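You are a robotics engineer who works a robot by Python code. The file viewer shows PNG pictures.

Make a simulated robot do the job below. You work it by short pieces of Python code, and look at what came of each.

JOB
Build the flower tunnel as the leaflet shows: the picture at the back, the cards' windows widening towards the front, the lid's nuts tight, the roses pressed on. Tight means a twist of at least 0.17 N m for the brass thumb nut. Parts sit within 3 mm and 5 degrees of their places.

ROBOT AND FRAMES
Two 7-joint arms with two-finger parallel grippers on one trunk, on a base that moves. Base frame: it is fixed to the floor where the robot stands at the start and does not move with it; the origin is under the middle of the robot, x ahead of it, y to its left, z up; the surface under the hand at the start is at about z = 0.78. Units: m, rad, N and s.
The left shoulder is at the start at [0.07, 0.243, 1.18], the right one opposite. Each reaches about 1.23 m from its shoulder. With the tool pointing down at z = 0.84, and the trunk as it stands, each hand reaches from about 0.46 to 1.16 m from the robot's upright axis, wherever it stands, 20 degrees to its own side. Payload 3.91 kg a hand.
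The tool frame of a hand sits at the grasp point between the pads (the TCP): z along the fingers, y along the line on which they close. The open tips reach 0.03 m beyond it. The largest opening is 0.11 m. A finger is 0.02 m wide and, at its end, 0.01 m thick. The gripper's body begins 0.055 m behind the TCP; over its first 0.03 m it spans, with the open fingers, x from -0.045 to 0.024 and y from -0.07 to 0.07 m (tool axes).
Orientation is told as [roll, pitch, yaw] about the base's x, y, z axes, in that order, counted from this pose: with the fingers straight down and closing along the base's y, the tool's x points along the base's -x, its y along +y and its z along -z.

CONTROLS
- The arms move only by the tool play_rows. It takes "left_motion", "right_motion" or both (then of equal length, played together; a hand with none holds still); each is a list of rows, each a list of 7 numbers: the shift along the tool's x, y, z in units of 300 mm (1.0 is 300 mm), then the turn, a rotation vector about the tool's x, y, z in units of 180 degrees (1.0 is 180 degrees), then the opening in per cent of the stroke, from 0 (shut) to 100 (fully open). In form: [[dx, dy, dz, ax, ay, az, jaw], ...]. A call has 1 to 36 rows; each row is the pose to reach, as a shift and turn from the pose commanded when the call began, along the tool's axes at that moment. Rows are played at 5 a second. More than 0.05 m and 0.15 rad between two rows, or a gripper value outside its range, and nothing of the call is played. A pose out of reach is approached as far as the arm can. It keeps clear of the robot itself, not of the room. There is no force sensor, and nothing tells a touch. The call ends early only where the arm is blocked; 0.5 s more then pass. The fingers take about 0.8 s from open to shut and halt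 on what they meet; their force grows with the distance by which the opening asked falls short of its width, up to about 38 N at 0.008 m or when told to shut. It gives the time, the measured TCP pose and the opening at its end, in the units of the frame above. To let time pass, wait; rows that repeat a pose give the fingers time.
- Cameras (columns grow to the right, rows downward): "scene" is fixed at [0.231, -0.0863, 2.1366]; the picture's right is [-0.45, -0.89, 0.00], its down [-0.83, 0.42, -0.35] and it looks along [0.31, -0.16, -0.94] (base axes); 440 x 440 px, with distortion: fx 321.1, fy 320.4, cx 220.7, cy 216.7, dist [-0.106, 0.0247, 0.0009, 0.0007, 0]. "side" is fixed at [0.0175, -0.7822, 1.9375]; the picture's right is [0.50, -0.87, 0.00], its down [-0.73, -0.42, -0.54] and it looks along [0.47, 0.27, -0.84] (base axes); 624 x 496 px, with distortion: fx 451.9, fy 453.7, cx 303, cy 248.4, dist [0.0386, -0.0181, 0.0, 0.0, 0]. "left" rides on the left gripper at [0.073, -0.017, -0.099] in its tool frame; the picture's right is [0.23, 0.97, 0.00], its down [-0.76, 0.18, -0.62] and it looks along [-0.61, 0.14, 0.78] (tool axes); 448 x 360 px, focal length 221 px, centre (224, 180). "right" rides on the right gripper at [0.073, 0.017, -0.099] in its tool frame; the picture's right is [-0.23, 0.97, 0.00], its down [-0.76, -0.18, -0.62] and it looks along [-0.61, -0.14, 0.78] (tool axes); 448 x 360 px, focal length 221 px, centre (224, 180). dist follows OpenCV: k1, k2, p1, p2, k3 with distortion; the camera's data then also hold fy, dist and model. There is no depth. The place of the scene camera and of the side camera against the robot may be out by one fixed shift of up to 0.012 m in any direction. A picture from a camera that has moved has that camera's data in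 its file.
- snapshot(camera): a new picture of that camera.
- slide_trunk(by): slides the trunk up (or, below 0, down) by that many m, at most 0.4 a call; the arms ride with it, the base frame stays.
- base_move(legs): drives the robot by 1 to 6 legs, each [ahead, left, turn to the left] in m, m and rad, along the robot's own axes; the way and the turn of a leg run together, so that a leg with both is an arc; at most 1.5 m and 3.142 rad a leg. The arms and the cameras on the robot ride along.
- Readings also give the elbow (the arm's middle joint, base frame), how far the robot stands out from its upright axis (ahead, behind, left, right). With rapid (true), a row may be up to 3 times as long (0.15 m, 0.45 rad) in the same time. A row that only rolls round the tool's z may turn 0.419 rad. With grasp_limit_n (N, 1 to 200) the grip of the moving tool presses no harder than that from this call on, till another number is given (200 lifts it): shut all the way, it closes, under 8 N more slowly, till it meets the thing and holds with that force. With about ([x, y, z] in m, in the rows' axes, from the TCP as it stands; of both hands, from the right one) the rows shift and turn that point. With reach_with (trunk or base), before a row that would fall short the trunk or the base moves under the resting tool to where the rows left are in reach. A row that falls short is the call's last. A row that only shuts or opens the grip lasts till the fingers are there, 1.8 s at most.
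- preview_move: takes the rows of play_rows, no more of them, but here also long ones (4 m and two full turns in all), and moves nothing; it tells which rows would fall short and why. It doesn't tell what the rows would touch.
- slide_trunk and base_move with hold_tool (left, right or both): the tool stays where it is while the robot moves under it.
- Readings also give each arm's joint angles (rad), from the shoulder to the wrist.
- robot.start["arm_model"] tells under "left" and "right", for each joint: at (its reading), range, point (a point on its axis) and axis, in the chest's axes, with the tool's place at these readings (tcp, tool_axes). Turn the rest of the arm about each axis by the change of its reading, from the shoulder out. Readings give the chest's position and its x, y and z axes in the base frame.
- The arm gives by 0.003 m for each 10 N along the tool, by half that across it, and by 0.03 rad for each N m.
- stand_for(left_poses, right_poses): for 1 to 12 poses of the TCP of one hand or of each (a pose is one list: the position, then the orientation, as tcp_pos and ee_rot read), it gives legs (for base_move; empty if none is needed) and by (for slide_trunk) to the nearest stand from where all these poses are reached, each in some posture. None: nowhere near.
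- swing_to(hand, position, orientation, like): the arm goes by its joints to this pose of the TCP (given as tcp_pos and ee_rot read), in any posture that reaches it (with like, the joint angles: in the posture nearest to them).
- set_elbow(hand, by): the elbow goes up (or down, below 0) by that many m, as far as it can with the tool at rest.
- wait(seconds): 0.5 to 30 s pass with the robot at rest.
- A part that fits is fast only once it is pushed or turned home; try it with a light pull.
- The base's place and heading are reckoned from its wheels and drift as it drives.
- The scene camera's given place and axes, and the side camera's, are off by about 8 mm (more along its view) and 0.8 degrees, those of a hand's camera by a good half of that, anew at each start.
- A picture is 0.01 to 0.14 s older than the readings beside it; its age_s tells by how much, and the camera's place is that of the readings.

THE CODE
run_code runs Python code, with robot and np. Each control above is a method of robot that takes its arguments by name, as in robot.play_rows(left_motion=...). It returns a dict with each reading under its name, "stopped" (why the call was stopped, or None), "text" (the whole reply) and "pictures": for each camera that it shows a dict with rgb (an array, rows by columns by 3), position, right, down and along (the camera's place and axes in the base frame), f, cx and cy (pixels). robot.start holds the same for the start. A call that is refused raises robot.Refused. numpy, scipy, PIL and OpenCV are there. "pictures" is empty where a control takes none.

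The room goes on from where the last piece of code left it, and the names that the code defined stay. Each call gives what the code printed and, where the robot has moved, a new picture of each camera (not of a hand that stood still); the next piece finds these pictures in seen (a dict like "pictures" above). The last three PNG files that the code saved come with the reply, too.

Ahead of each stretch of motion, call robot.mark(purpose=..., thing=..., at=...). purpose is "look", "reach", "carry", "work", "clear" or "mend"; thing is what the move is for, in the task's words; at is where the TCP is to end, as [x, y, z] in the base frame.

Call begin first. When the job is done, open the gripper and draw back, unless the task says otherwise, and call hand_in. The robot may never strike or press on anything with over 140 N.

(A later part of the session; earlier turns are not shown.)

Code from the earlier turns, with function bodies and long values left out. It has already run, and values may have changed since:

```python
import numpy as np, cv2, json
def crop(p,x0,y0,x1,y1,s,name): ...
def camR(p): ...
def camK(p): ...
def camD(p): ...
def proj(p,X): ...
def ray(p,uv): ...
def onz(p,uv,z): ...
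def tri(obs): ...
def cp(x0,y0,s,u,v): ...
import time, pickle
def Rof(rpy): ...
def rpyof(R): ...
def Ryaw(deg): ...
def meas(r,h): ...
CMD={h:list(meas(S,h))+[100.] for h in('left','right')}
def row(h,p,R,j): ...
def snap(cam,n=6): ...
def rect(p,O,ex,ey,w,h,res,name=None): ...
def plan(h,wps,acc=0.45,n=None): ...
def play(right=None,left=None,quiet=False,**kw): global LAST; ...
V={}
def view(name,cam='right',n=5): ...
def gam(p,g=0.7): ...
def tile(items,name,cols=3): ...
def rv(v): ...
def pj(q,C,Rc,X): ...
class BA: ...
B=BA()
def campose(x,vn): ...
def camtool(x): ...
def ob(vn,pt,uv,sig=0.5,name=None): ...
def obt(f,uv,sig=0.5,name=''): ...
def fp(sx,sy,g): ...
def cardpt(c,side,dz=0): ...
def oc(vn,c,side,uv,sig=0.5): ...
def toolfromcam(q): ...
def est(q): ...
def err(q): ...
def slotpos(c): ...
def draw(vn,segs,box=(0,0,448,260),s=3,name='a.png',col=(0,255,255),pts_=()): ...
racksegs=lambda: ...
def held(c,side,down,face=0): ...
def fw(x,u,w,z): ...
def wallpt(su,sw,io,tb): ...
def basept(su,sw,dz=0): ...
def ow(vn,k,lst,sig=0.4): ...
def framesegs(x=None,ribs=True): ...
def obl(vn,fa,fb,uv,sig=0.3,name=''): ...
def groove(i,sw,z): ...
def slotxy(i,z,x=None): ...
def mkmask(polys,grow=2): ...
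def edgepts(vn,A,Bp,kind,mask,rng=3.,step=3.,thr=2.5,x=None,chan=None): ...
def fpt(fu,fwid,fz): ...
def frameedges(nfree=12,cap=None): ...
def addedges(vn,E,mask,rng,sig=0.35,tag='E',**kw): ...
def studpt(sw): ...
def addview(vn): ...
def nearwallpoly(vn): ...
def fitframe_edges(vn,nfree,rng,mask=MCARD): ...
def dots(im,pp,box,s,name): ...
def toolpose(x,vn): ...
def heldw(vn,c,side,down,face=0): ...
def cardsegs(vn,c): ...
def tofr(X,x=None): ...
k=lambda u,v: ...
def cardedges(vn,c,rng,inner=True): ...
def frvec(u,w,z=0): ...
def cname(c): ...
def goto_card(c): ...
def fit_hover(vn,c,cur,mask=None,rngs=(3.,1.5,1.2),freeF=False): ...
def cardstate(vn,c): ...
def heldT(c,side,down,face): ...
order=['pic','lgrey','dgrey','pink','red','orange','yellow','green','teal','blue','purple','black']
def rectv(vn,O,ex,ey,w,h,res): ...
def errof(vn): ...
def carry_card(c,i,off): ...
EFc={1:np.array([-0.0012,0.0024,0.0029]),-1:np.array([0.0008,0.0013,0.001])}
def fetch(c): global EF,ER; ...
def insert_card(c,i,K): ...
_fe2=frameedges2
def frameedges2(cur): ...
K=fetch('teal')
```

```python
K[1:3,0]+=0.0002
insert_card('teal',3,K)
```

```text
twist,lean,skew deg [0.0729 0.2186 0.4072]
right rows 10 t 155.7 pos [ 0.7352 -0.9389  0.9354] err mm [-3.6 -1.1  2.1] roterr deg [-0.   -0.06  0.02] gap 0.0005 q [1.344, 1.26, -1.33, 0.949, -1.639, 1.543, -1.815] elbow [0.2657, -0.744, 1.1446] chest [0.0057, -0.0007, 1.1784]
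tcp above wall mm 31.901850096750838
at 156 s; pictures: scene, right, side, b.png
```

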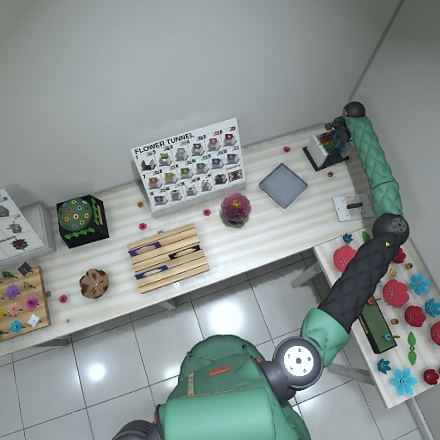

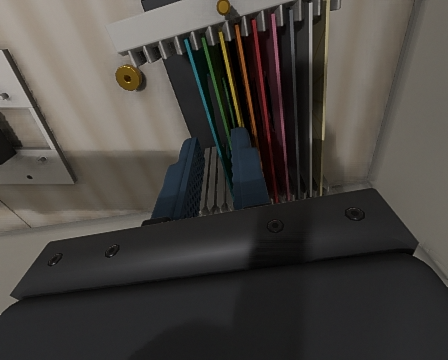

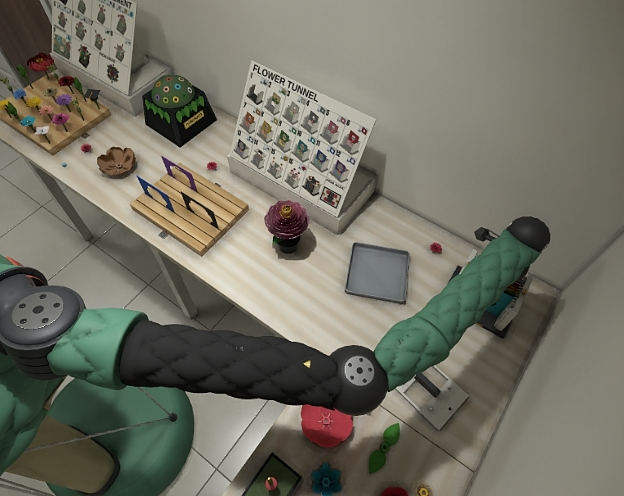

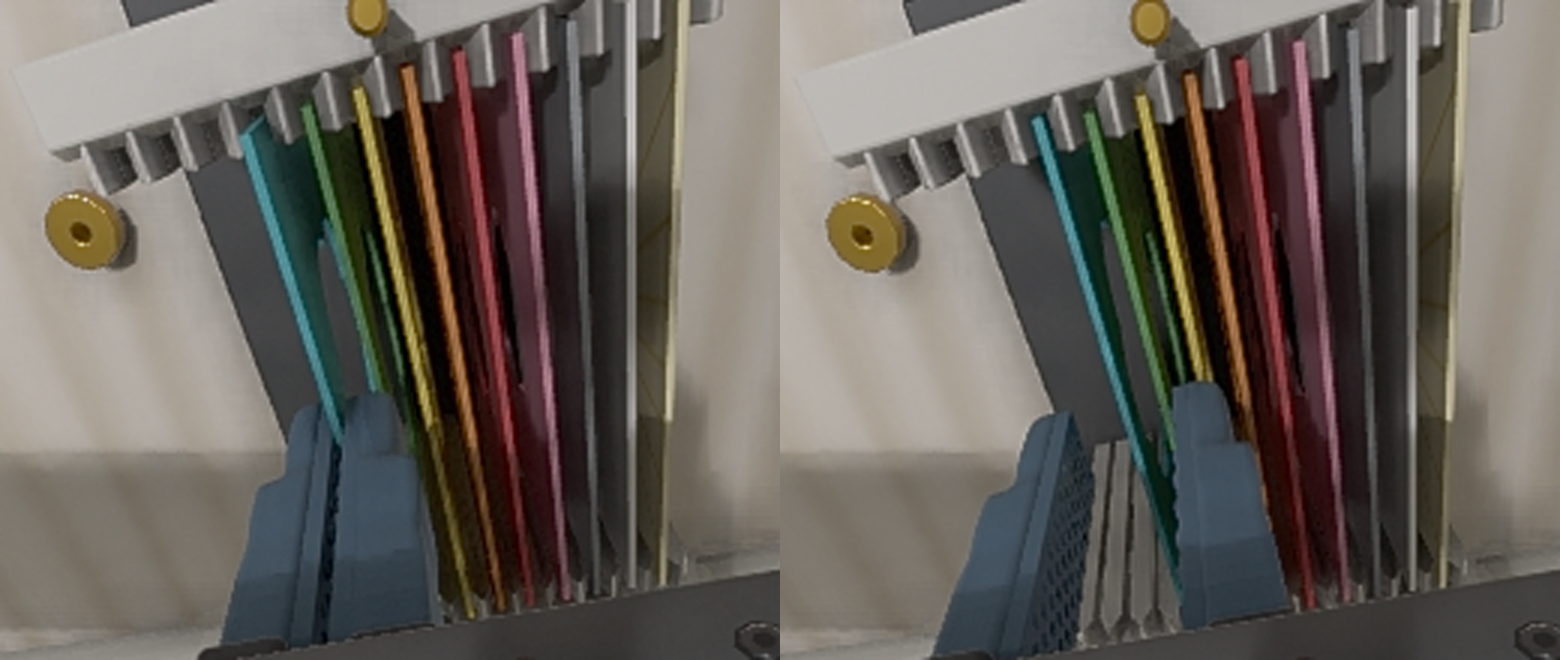

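```python
K=fetch('blue')
```

```text
right rows 28 t 162.9 pos [0.5807 0.0442 0.9138] err mm [-5.5  2.   1.7] roterr deg [-0.23 -0.03 -0.03] gap 0.0218 q [1.351, 0.48, -1.489, 2.101, -1.756, 1.651, 0.155] elbow [0.5571, -0.4591, 1.07] chest [0.0073, 0.0052, 1.1799]
blue target [0.5833 0.0438 0.9132] off mm [-2.2928  1.0215  0.4668] rot [ 0.0131 -0.1902 -0.0342]
right rows 31 t 170.5 pos [ 0.7248 -0.9373  1.0424] err mm [-3.9  1.   2.9] roterr deg [0.07 0.11 0.02] gap 0.0011 q [1.477, 1.281, -1.299, 0.984, -1.695, 1.703, -1.808] elbow [0.2609, -0.7504, 1.1762] chest [0.0068, -0.0003, 1.1806]
h_blue_v pts 193 rms 0.45 n [-0.1869 -1.4061 -1.6686  0.3228 -0.5245  0.0779] sd [1.5409 1.5955 0.9777 0.3969 0.3823 0.3356]
held [-0.0346 17.0987  3.1324  6.3012 -1.1585] slot u -31.580207314914116 err [-3.2261  1.9523  3.7087]
[[-32.7035  65.2026 123.1425]
 [-33.5205  65.4269  13.0354]
 [-33.4716 -64.4135  12.774 ]
 [-32.6546 -64.6378 122.8811]]
at 170 s; pictures: scene, right, side, c.png, a.png
```

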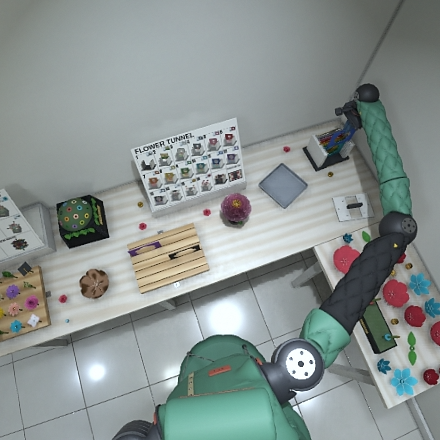

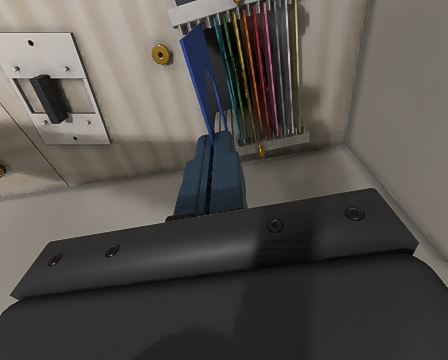

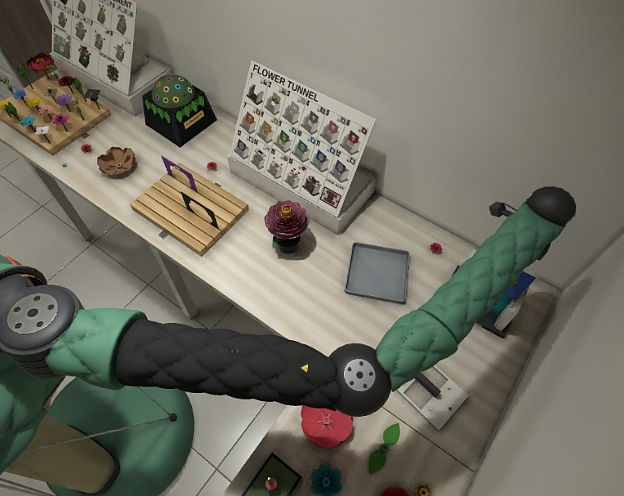

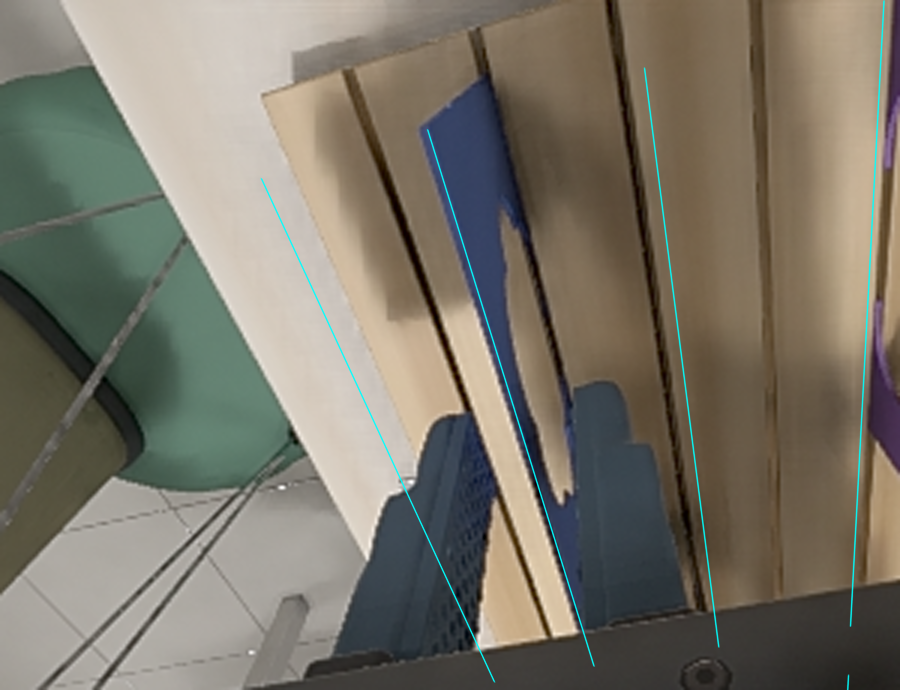

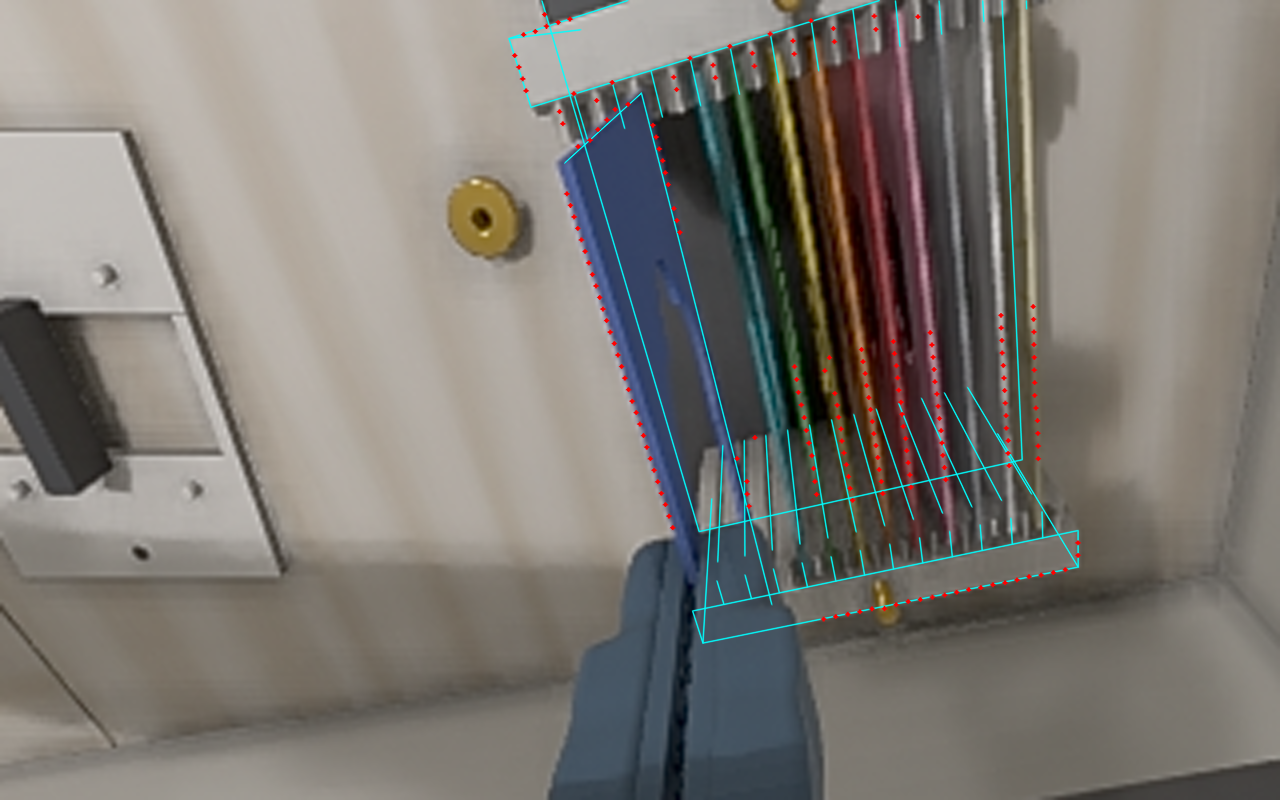

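```python
K[1:3,0]+=0.00025
insert_card('blue',2,K)
```

```text
twist,lean,skew deg [-0.0216  0.2953 -0.1168]
right rows 10 t 172.9 pos [ 0.7279 -0.9388  0.9374] err mm [-2.5  0.2  5.2] roterr deg [0.07 0.17 0.02] gap 0.0011 q [1.325, 1.274, -1.312, 0.972, -1.641, 1.546, -1.81] elbow [0.2581, -0.748, 1.1445] chest [0.0067, -0.0003, 1.1806]
tcp above wall mm 33.310534610319294
at 173 s; pictures: scene, right, side, b.png
```

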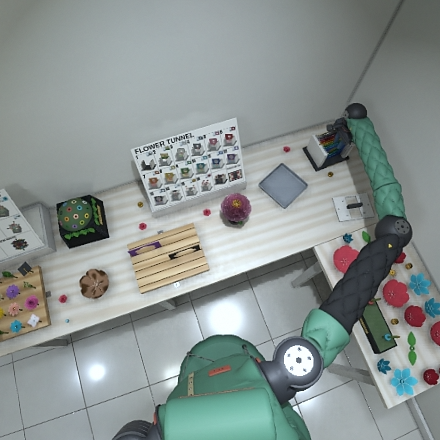

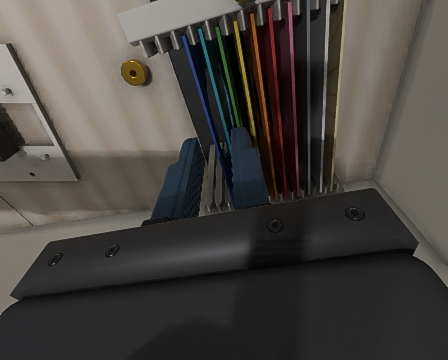

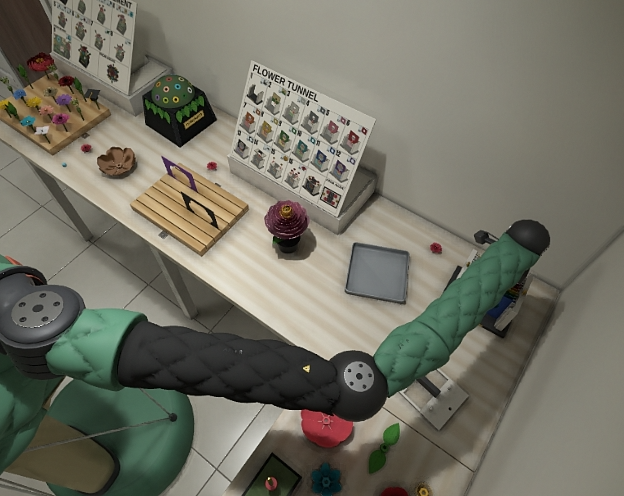

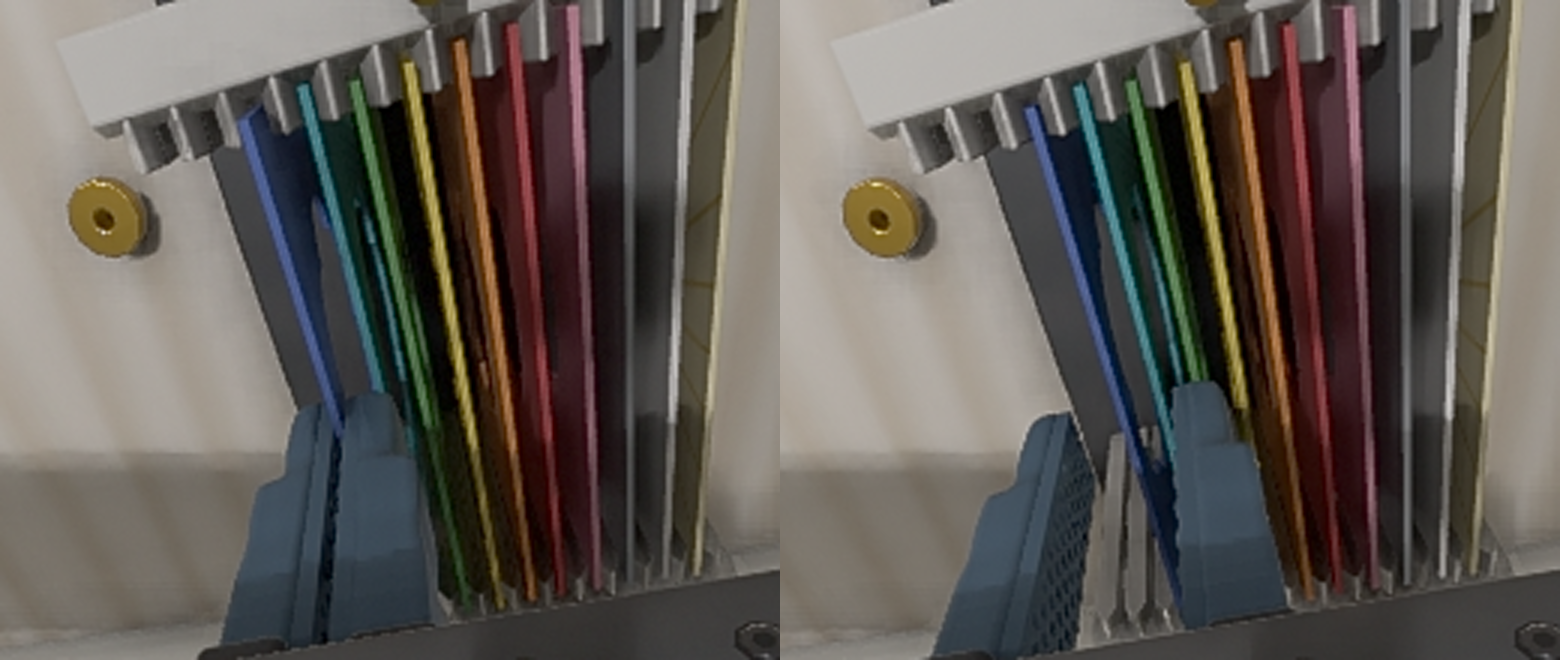

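```python
K=fetch('purple')
```

```text
right rows 27 t 180.0 pos [0.684  0.0297 0.9148] err mm [-2.8  0.3  3. ] roterr deg [0.13 0.16 0.03] gap 0.0216 q [1.379, 0.482, -1.475, 1.899, -1.735, 1.625, -0.049] elbow [0.557, -0.457, 1.0838] chest [0.008, 0.0053, 1.1759]
purple target [0.6828 0.0316 0.9132] off mm [ 1.5988 -1.1376  1.0284] rot [-0.1369  0.0692  0.074 ]
right rows 31 t 187.4 pos [ 0.7175 -0.938   1.0405] err mm [-2.7  0.8  1.6] roterr deg [-0.1   0.18  0.08] gap 0.0007 q [1.506, 1.3, -1.353, 1.005, -1.67, 1.689, -1.803] elbow [0.2457, -0.7513, 1.179] chest [0.0057, -0.001, 1.1823]
h_purple_v pts 202 rms 0.45 n [-1.4751 -0.1454 -2.0685 -0.2411 -1.0035  0.9823] sd [1.5661 1.7274 1.0403 0.4207 0.3904 0.3584]
held [ 0.2373 15.8258 -1.3376  8.4538 -1.0657] slot u -40.603123690603866 err [-2.4593  0.8965  1.9685]
[[-40.3967  63.4067 121.8265]
 [-41.4486  63.1229  11.7181]
 [-41.2183 -66.7082  12.042 ]
 [-40.1664 -66.4243 122.1504]]
at 187 s; pictures: scene, right, side, c.png, a.png
```

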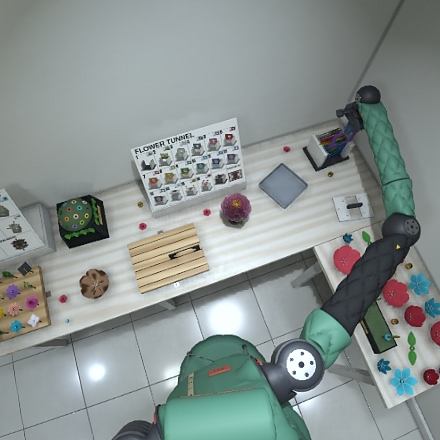

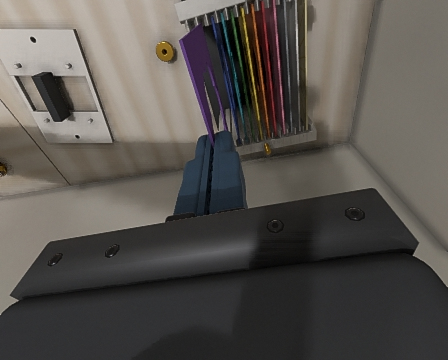

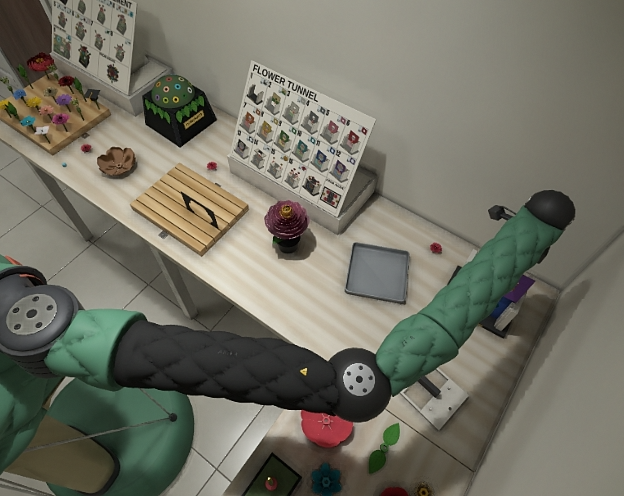

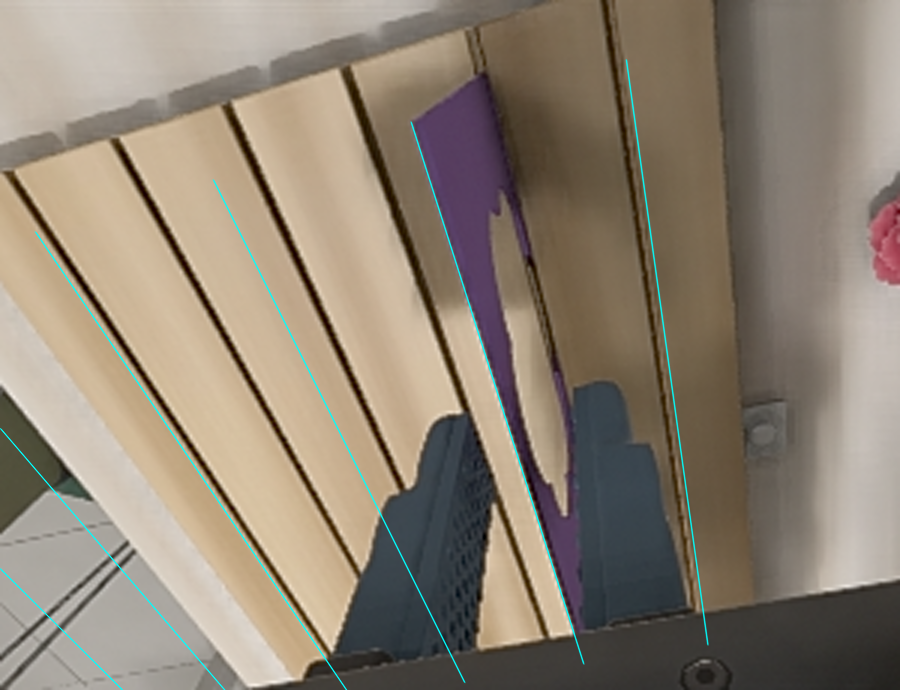

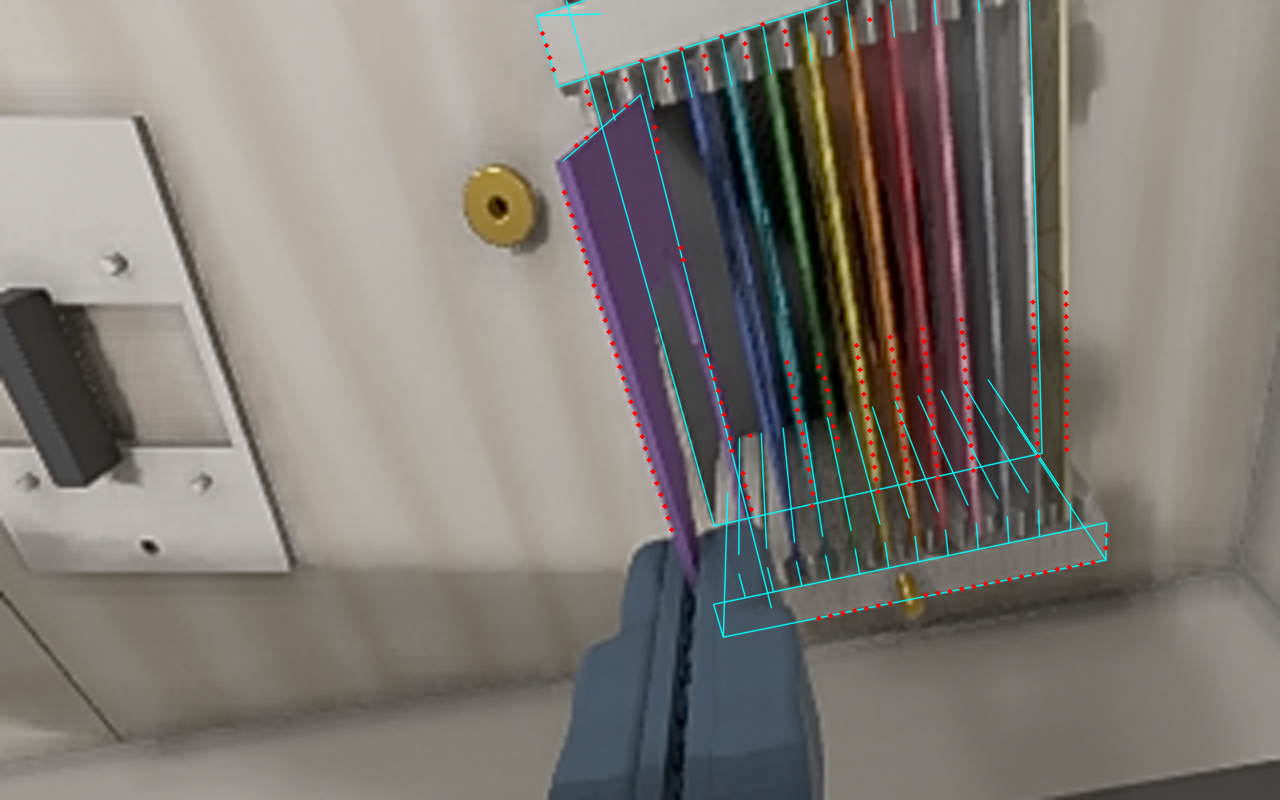

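```python
K[1:3,0]+=0.0006
insert_card('purple',1,K)
```

```text
twist,lean,skew deg [-0.1015  0.2354  0.1479]
right rows 10 t 189.9 pos [ 0.7174 -0.938   0.9349] err mm [-3.1 -0.1  1. ] roterr deg [-0.1   0.24  0.08] gap 0.0007 q [1.353, 1.299, -1.37, 1.004, -1.616, 1.531, -1.799] elbow [0.2476, -0.7528, 1.1507] chest [0.0054, -0.0009, 1.1823]
tcp above wall mm 32.116135006774236
at 190 s; pictures: scene, right, side, b.png
```

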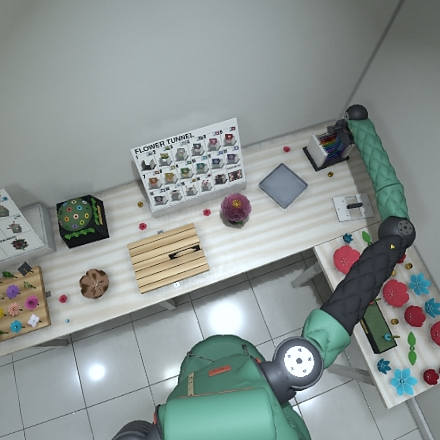

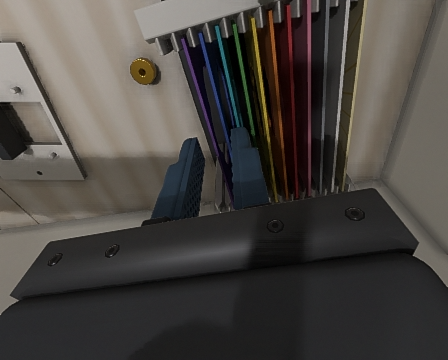

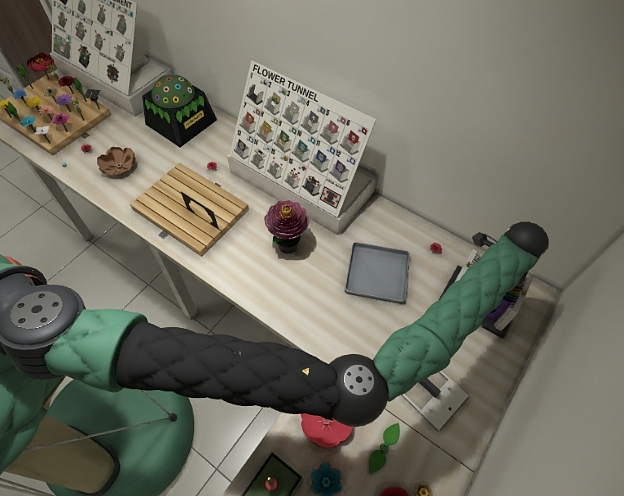

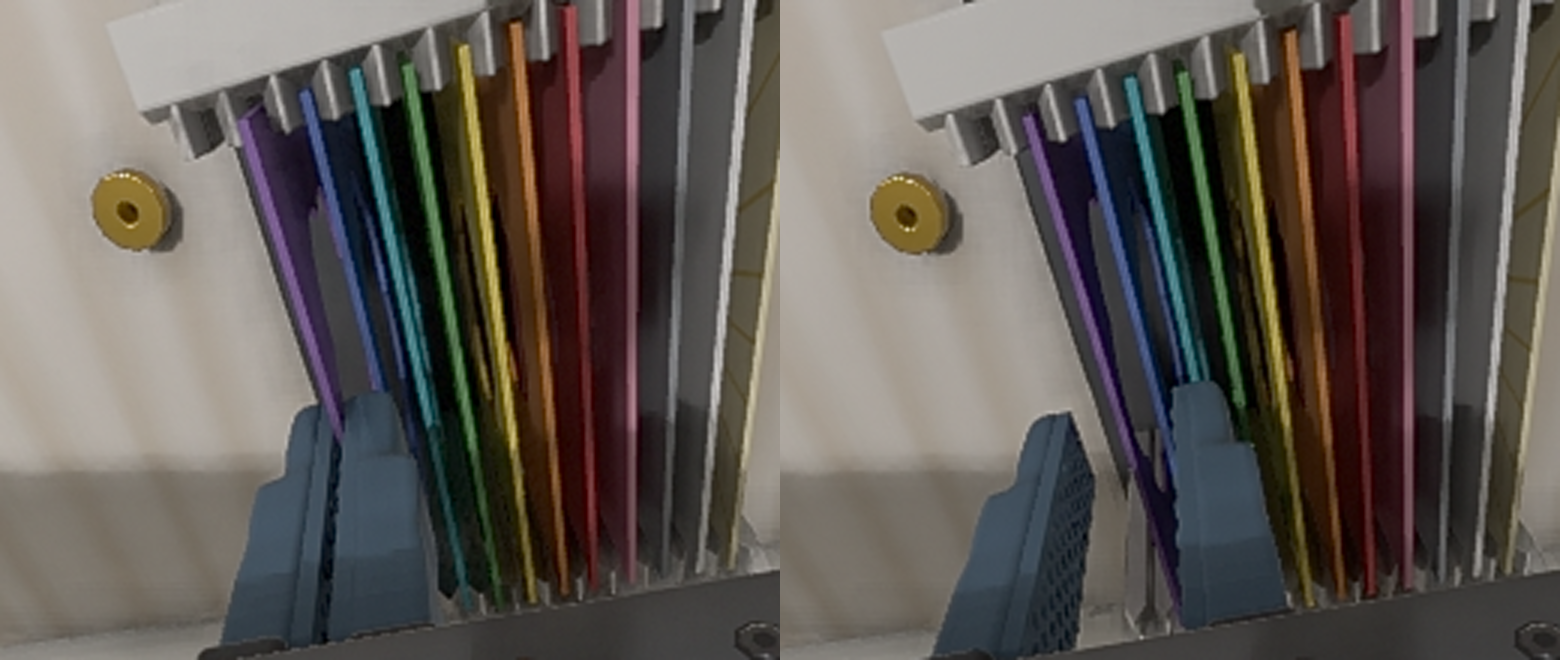

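```python
K=fetch('black')
```

```text
right rows 24 t 196.4 pos [ 0.5975 -0.1114  0.9146] err mm [-3.5 -0.7  2.7] roterr deg [-0.16  0.08  0.03] gap 0.0218 q [1.365, 0.785, -1.499, 2.192, -1.737, 1.593, -0.051] elbow [0.4701, -0.5975, 1.1026] chest [0.0074, 0.0043, 1.1813]
black target [ 0.5983 -0.1088  0.9132] off mm [-0.8962 -1.5342  0.4324] rot [-0.0428 -0.1693  0.0374]
right rows 27 t 203.4 pos [ 0.7084 -0.9382  1.0419] err mm [-2.7  0.4  2.1] roterr deg [-0.06  0.   -0.1 ] gap 0.0006 q [1.477, 1.321, -1.312, 1.035, -1.679, 1.696, -1.792] elbow [0.2364, -0.7548, 1.1746] chest [0.0053, -0.0015, 1.1804]
h_black_v pts 212 rms 0.46 n [-0.6511 -0.7923 -0.0052  0.21   -0.7504  0.54  ] sd [1.5826 1.726  1.0915 0.4221 0.4    0.3785]
held [ 0.3061 16.3974  0.9905  3.2528 -1.3164] slot u -49.62604006629361 err [-2.425   0.5908  2.6643]
[[-49.217   62.6655 122.8506]
 [-49.525   62.4902  12.7394]
 [-49.7461 -67.34    12.9531]
 [-49.4381 -67.1646 123.0643]]
at 203 s; pictures: scene, right, side, c.png, a.png
```

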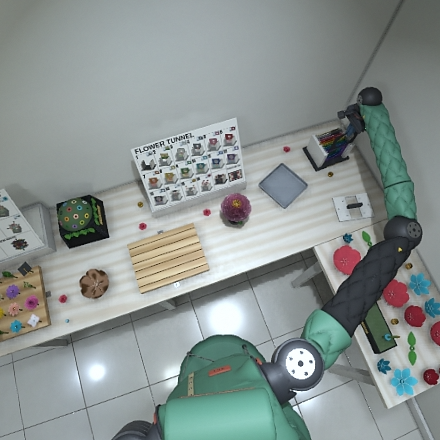

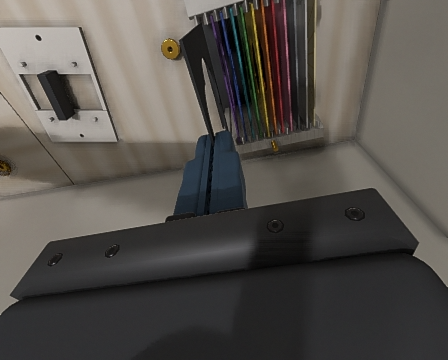

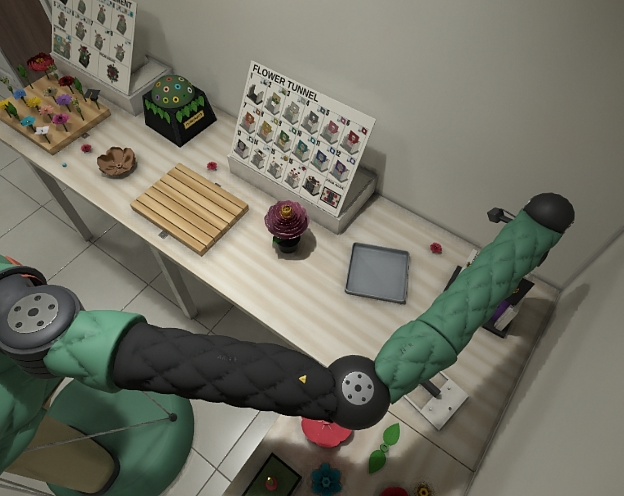

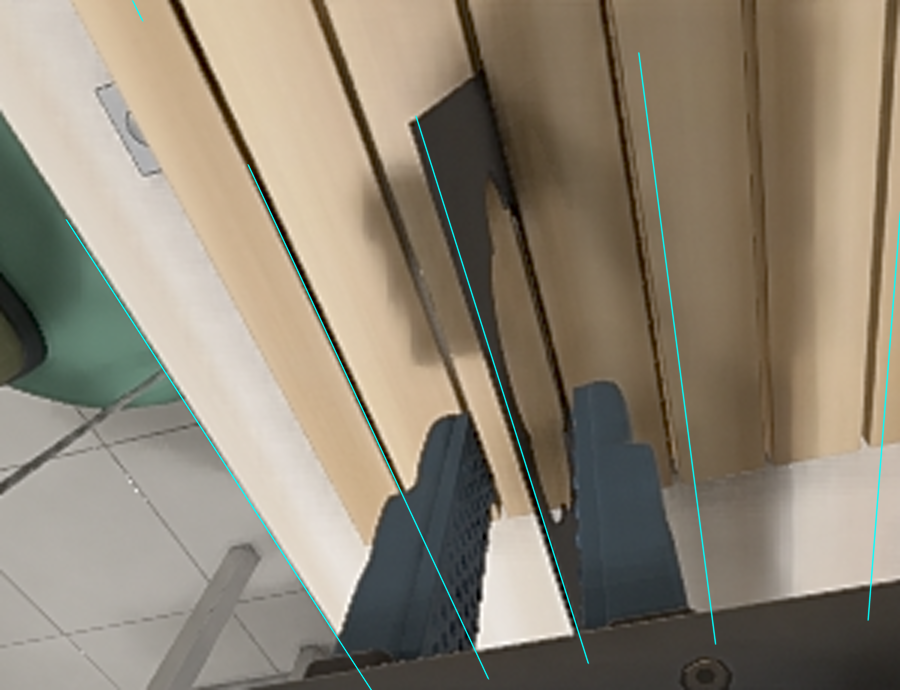

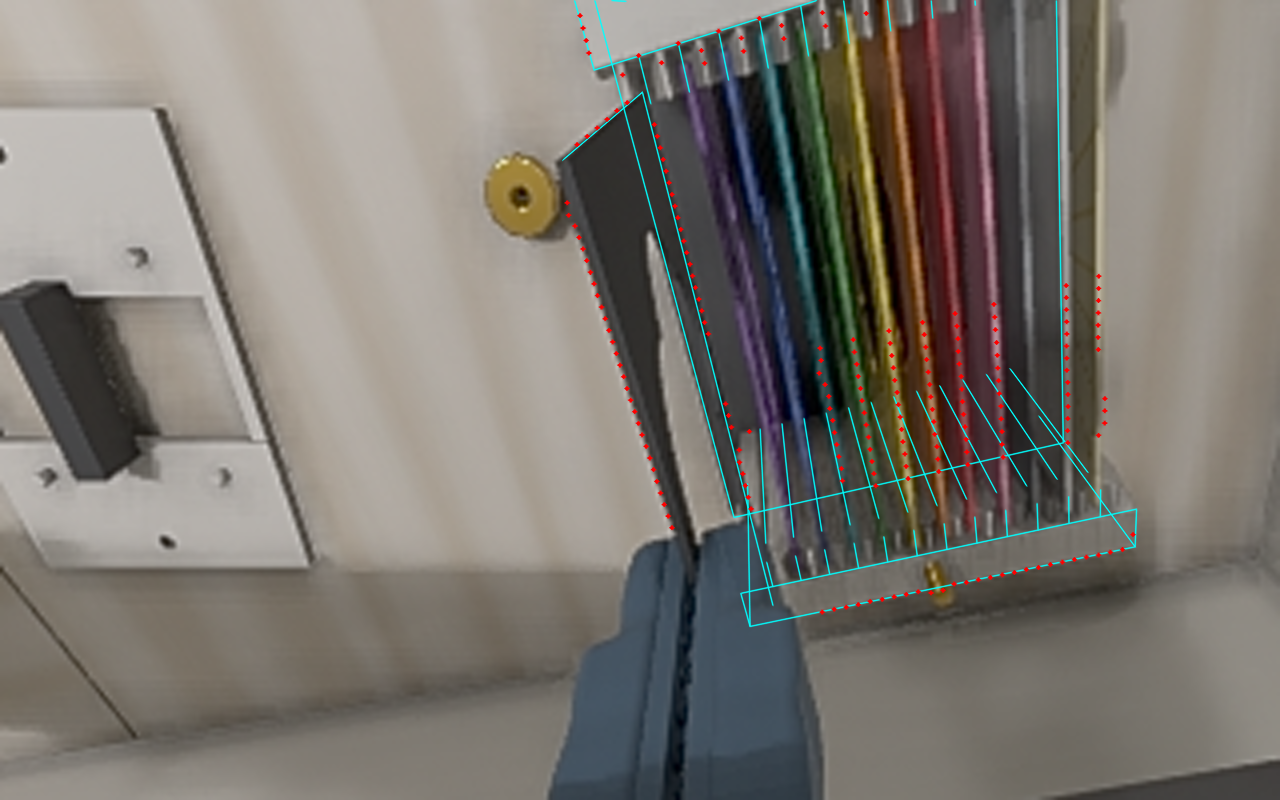

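```python
K[:,1]-=0.0005
insert_card('black',0,K)
```

```text
twist,lean,skew deg [0.0975 0.1604 0.0913]
right rows 10 t 205.8 pos [ 0.7095 -0.9367  0.9348] err mm [-1.9 -0.   1.6] roterr deg [-0.06  0.   -0.1 ] gap 0.0006 q [1.335, 1.323, -1.353, 1.04, -1.618, 1.527, -1.782] elbow [0.231, -0.7586, 1.1496] chest [0.0053, -0.0016, 1.18]
tcp above wall mm 31.589878219795864
at 207 s; pictures: scene, right, side, b.png
```

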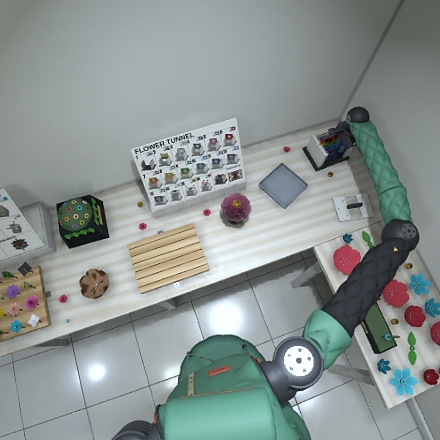

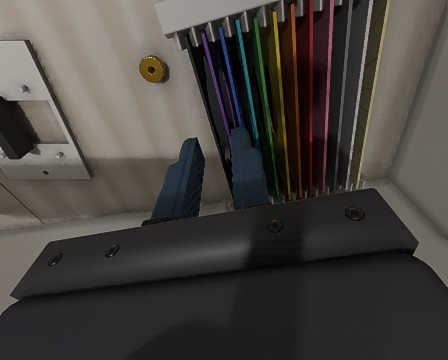

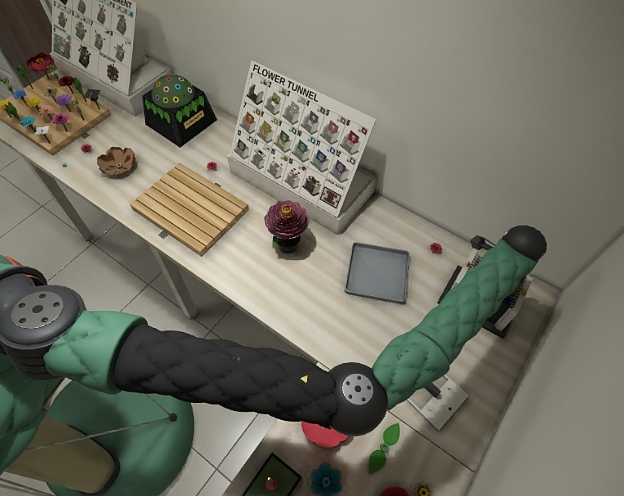

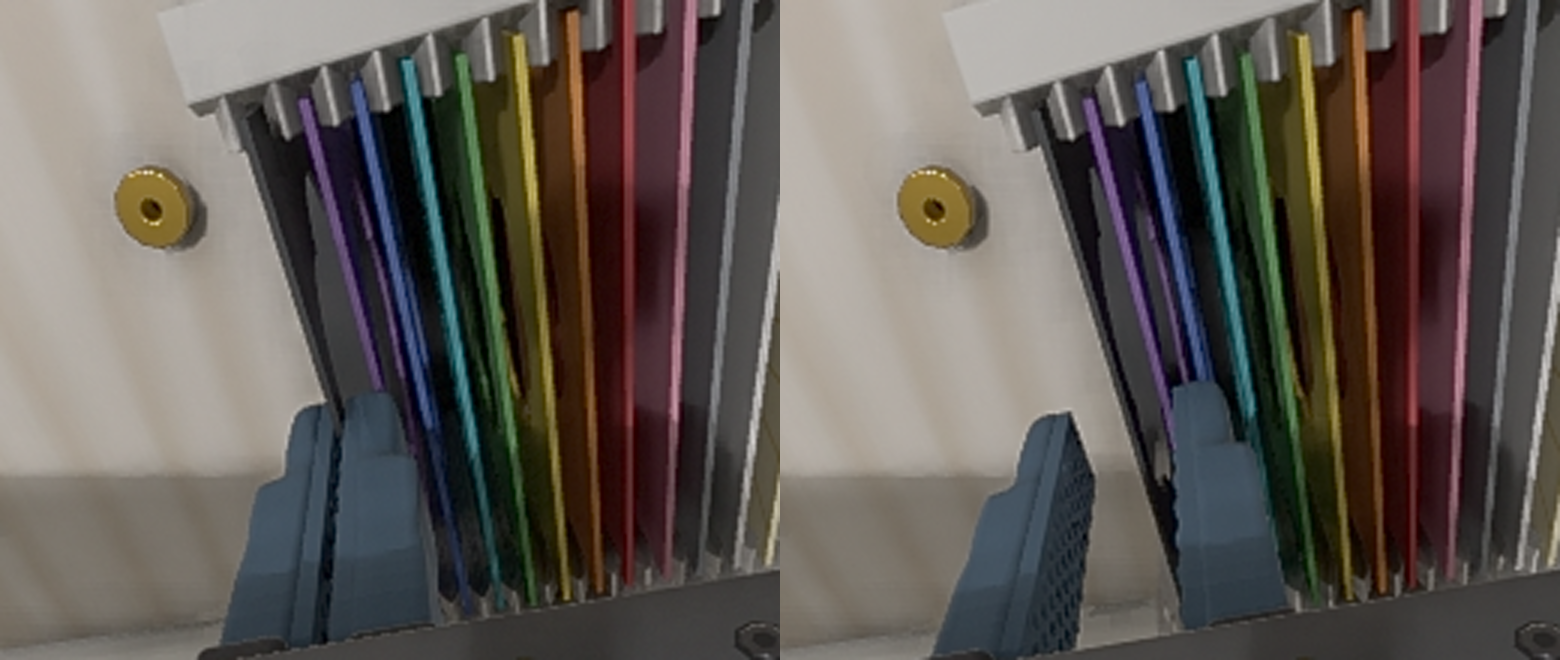

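```python
crop(gam(V['h_black_v']),0,15,130,150,8,'a.png')
crop(gam(V['right0']),0,20,140,120,9,'b.png')
crop(gam(V['f1']),5,80,130,185,9,'c.png')
pickle.dump(({k:{a:b for a,b in v.items()} for k,v in V.items()},B.x,CMD),open('state.pkl','wb'))
```

```text
at 207 s; pictures: a.png, b.png, c.png
```

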